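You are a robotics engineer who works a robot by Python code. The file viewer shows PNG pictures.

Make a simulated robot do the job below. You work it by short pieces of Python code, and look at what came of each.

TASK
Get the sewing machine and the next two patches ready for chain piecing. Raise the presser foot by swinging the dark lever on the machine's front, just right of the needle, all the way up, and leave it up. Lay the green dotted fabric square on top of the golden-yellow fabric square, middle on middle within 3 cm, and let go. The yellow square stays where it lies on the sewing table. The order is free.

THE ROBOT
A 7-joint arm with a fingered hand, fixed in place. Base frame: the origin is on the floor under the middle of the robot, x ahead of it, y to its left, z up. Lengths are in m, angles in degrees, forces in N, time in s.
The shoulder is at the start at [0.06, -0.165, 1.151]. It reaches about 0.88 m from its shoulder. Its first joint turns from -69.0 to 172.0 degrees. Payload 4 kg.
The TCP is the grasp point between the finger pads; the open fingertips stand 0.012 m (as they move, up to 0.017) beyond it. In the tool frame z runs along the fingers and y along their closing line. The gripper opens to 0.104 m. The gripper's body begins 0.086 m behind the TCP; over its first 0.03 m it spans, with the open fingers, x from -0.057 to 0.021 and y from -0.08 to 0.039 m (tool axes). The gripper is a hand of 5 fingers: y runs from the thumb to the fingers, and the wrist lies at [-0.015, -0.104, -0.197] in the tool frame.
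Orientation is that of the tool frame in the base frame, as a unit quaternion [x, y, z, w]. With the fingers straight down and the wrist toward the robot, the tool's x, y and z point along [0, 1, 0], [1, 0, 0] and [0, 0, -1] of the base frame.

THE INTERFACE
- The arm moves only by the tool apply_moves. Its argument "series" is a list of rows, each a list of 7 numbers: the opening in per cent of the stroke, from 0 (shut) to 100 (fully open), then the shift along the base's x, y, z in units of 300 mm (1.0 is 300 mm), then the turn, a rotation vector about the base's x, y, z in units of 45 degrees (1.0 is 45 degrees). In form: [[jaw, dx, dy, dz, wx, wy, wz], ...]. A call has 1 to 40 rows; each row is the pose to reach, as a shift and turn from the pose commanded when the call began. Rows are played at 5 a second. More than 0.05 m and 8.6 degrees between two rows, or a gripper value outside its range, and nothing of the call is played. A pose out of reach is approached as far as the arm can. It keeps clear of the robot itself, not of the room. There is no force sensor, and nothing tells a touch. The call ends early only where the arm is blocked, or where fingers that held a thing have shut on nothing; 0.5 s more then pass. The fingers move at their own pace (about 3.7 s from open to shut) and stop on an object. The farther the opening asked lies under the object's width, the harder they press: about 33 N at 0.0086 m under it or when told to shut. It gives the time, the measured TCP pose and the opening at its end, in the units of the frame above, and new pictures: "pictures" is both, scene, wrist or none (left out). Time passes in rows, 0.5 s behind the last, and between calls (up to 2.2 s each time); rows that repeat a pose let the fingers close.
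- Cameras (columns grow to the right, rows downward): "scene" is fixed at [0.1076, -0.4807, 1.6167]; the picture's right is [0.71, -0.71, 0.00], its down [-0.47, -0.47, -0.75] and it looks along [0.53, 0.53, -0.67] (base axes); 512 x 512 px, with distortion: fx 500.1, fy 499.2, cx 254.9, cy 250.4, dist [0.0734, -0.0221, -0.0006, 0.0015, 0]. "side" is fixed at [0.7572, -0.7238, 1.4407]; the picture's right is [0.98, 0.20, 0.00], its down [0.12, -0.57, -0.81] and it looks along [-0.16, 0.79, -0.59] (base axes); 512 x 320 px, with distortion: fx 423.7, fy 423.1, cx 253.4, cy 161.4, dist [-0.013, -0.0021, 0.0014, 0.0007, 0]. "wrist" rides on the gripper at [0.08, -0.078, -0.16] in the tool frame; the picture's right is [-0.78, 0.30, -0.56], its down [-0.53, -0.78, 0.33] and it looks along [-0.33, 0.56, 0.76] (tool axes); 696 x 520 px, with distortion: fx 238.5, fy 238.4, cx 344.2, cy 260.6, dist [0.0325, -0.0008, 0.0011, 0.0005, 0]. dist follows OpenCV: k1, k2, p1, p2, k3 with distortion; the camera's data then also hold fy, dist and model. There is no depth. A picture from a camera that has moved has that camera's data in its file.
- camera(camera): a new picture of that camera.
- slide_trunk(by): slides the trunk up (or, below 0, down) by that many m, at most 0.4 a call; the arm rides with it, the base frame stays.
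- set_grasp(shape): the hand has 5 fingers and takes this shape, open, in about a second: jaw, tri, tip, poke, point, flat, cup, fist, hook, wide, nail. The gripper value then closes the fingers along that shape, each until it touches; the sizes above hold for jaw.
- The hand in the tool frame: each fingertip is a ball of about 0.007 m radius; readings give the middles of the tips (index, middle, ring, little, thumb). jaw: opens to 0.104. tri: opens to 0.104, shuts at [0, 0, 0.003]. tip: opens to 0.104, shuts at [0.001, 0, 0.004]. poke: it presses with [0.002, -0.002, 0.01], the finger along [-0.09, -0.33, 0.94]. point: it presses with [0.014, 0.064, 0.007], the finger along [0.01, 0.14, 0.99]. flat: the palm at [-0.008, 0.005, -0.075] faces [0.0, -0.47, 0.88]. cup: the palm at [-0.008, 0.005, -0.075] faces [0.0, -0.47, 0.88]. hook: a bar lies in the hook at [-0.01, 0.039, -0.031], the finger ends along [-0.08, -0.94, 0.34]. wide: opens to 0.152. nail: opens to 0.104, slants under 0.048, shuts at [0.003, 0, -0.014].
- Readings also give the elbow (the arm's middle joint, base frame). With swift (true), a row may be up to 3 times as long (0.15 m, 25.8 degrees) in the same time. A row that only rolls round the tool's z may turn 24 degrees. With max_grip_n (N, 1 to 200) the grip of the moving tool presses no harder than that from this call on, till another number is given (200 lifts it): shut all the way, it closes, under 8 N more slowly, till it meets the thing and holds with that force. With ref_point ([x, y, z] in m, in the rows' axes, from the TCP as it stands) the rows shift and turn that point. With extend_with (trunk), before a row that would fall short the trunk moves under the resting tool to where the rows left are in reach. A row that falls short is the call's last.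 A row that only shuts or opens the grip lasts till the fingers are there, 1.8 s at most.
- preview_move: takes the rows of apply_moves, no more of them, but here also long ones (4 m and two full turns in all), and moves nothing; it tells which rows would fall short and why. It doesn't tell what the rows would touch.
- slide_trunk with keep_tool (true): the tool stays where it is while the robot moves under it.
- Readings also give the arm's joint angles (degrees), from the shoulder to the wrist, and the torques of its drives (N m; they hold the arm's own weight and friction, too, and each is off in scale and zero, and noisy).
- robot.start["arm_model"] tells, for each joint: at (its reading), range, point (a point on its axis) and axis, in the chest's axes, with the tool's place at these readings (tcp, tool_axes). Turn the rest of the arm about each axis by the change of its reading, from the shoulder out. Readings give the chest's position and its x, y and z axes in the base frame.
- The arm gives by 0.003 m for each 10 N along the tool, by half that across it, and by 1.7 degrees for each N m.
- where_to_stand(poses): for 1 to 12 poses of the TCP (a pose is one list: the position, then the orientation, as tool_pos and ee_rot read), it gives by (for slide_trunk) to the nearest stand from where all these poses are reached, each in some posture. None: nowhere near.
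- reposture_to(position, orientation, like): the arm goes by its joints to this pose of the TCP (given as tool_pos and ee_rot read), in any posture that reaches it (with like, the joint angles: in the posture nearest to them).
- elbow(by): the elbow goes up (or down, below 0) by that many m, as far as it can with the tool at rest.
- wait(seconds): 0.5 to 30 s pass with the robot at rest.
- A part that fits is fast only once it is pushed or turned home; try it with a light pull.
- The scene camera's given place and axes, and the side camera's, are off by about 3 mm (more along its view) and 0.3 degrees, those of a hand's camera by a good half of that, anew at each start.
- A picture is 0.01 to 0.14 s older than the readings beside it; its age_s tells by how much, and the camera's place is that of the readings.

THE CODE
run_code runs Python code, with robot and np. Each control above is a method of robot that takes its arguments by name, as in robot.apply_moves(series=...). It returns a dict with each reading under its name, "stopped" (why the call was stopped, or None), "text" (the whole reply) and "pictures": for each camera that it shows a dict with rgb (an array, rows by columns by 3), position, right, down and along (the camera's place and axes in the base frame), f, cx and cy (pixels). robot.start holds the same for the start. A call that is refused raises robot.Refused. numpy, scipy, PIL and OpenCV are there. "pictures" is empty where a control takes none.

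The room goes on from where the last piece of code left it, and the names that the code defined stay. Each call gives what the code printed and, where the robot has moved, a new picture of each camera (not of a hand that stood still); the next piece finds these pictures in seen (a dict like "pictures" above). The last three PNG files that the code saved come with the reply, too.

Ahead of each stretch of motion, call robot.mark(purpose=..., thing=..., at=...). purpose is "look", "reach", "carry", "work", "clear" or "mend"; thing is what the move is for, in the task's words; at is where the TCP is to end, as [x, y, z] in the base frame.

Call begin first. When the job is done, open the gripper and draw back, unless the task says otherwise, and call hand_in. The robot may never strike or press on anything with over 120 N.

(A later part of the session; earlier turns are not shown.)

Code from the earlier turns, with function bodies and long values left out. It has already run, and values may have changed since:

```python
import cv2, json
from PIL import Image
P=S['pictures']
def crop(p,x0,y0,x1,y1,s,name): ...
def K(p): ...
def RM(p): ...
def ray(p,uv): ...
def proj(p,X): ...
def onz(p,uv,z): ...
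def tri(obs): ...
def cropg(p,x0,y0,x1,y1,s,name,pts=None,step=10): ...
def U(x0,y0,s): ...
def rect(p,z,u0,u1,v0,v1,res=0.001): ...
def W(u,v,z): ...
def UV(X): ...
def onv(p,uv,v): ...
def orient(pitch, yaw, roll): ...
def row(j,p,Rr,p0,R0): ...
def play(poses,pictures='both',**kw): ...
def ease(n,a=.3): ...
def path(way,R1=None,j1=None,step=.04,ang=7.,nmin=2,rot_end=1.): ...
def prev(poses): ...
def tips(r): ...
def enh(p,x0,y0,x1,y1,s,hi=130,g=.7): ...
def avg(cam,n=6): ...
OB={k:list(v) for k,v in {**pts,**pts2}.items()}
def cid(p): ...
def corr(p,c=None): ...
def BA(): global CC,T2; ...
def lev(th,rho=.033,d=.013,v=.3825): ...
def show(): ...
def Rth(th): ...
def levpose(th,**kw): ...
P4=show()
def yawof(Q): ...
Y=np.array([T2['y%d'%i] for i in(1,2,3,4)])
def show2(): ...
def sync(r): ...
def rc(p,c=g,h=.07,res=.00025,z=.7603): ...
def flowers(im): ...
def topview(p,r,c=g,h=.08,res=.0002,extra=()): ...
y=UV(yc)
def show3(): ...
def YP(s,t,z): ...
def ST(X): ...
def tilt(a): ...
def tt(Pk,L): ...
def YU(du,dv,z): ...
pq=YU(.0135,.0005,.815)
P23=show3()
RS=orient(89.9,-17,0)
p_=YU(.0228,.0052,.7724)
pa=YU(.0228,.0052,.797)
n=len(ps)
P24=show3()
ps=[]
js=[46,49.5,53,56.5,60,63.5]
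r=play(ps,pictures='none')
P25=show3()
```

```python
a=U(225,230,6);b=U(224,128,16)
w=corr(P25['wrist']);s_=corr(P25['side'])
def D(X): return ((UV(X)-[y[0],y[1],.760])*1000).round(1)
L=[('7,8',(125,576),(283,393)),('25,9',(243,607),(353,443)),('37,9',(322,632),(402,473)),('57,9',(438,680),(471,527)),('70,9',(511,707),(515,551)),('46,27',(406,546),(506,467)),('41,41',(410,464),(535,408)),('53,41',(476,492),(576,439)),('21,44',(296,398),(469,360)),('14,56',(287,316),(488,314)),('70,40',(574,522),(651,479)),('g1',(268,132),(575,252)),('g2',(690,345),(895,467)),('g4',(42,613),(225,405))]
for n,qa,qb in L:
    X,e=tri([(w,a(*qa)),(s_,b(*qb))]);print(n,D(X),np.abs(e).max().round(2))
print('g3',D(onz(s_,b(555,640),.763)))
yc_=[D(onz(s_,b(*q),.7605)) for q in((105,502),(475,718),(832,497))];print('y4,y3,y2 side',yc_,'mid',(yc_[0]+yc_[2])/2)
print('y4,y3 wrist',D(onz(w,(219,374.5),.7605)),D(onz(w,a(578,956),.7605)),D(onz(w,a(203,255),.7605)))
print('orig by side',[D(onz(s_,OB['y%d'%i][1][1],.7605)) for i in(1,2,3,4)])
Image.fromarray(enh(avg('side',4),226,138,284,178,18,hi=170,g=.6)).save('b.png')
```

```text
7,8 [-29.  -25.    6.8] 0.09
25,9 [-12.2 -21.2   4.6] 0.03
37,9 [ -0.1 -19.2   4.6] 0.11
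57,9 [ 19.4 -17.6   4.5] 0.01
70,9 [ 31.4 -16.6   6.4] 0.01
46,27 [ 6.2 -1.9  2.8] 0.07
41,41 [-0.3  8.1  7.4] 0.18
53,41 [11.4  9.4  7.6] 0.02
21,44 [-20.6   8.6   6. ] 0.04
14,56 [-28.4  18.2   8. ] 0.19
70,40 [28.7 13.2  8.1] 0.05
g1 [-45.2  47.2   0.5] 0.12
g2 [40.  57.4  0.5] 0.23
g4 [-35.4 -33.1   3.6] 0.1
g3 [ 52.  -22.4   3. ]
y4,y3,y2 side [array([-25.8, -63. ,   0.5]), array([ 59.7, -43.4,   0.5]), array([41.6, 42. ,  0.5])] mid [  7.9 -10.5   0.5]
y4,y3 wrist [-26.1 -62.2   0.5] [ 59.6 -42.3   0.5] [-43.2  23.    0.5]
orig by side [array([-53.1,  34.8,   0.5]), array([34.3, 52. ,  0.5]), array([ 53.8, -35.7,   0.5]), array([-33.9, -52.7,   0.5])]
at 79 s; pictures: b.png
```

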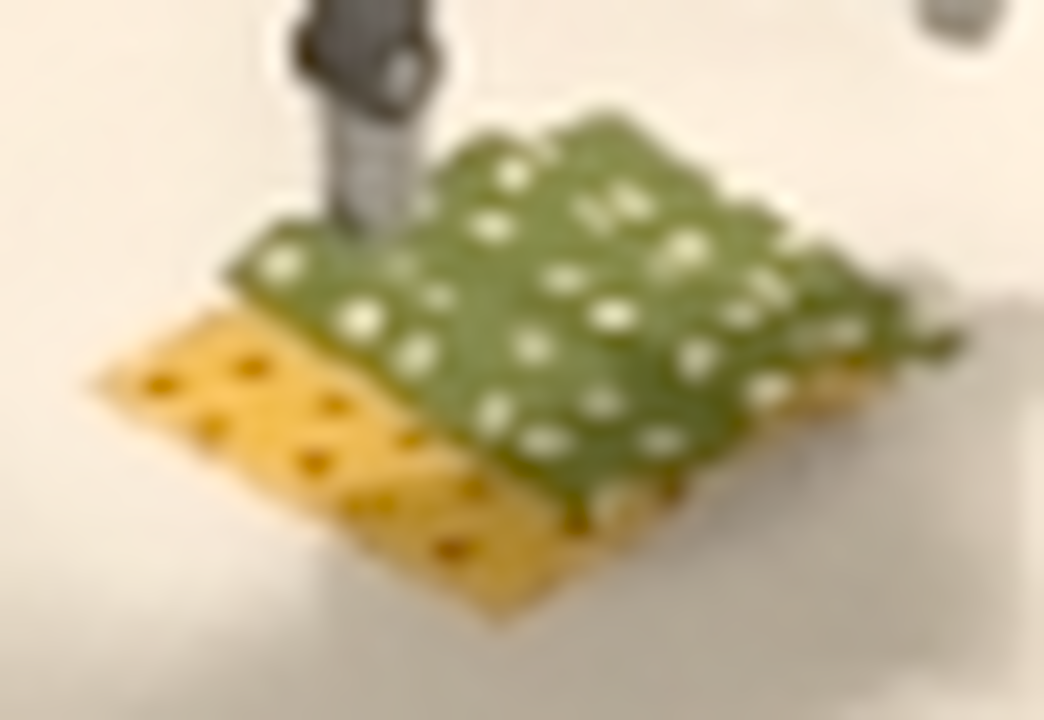

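```python
pe=W(.33,.40,.94)
robot.mark(purpose='clear',thing='green dotted fabric square',at=pe.tolist())
r=play(path([YU(.02,0,.90),pe],orient(89.9,8,0),j1=100,step=.04),pictures='none')
PF={c:robot.camera(camera=c)['pictures'][c] for c in('wrist','side','scene')}
Image.fromarray(np.hstack([rc(PF[c],c=y,h=.08,res=.0004) for c in('wrist','side','scene')])).save('a.png')
Image.fromarray(np.hstack([enh(p['scene'],335,280,440,345,5,hi=200,g=.8) for p in(P4,PF)])).save('b.png')
Image.fromarray(np.hstack([cv2.resize(p['side']['rgb'][100:,110:],None,fx=1.7,fy=1.7,interpolation=cv2.INTER_CUBIC) for p in(P,PF)])).save('c.png')
```

```text
t: 81.1
tool_pos: [0.5155, 0.0483, 0.938]
ee_rot: [0.447, 0.894, 0.003, 0.003]
finger_gap: 0.1021
shape: tri
fingertips: [[0.009, 0.0584, 0.0027], [-0.009, 0.0588, 0.0033], [-0.025, -0.0075, -0.0561], [-0.0364, -0.0077, -0.0624], [0.0006, -0.0598, 0.0017]]
joint angles: [81.6, 32.9, -82.7, 112.0, 58.5, -67.7, 45.5]
joint torques: [23.89, 0.01, 5.25, 0.55, -0.38, 0.53, 0.02]
elbow: [0.3523, -0.3323, 1.1054]
joints allow a turn about the tool's z of: [140.0, -190.0]
trunk travel left (down, up): [-0.646, 0.264]
chest position: [0.0034, -0.0022, 1.1506]
chest axes: [[1.0, 0.0, -0.0027], [0.0, 1.0, 0.0021], [0.0027, -0.0021, 1.0]]
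stopped None err [-0.0007 -0.0012 -0.002 ] [ 0.0942 -0.3813 -0.1302]
at 81 s; pictures: scene, wrist, side, a.png, b.png, c.png
```

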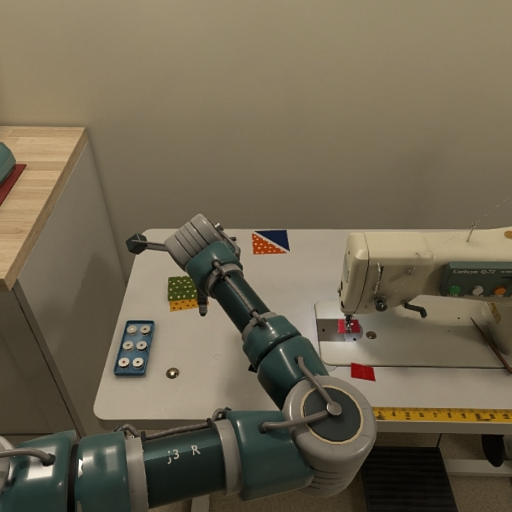

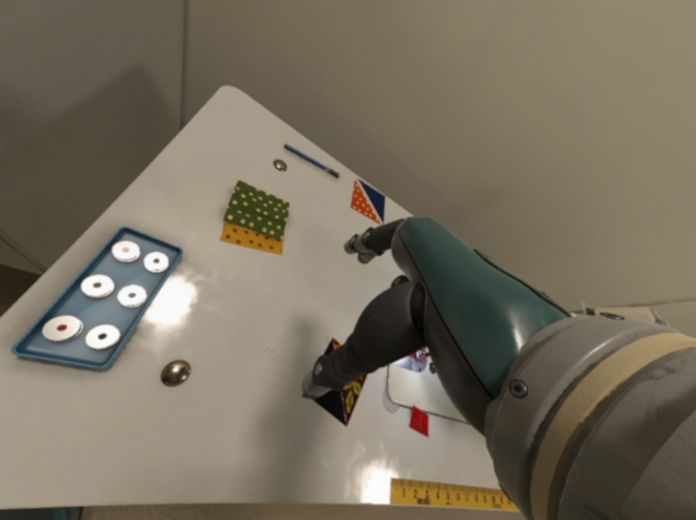

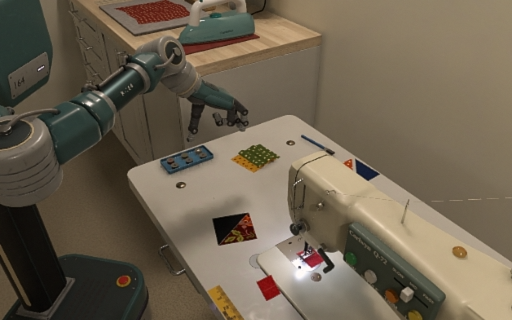

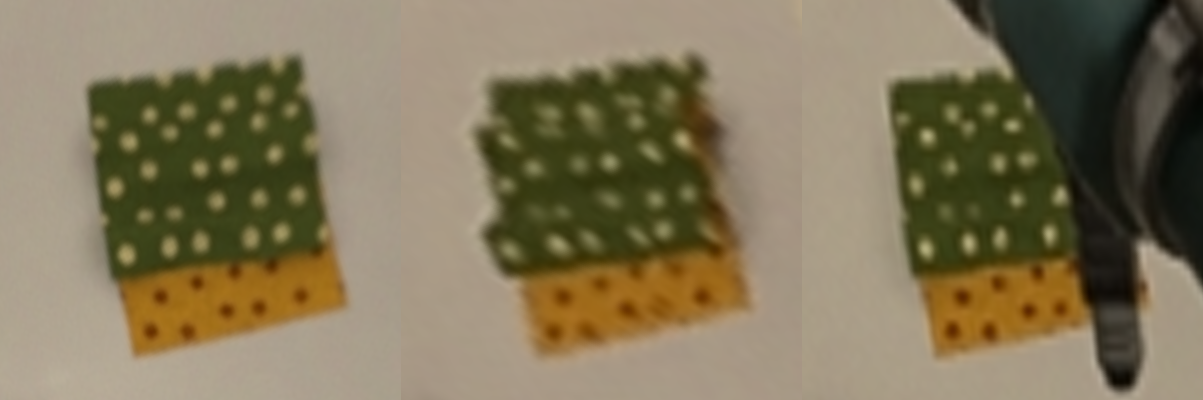

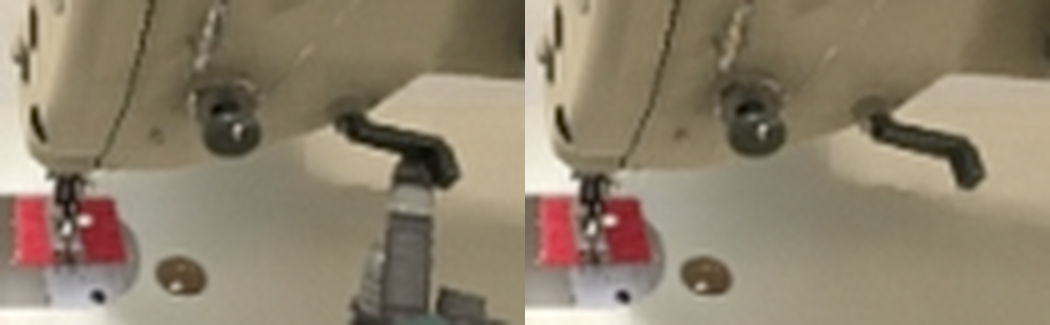

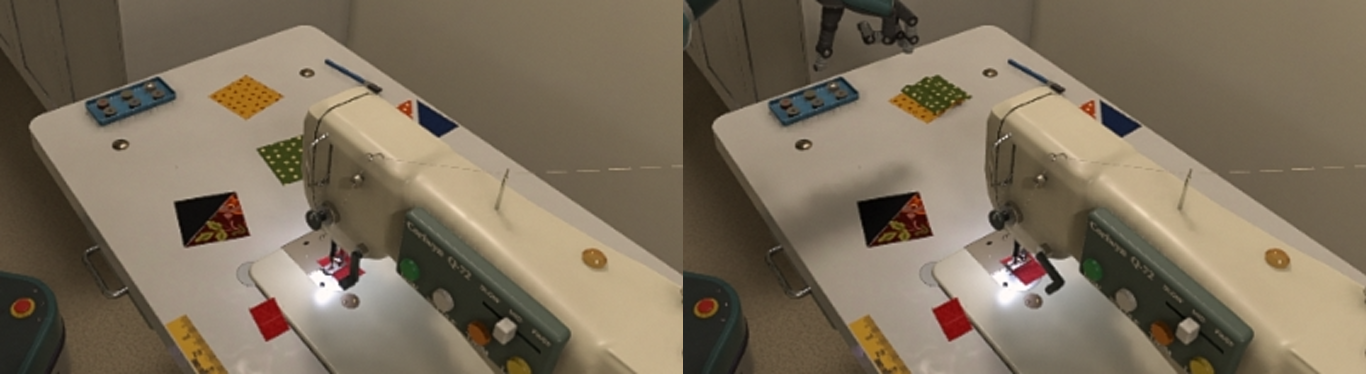

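Request:
hand_in()

```text
Handed in.
```

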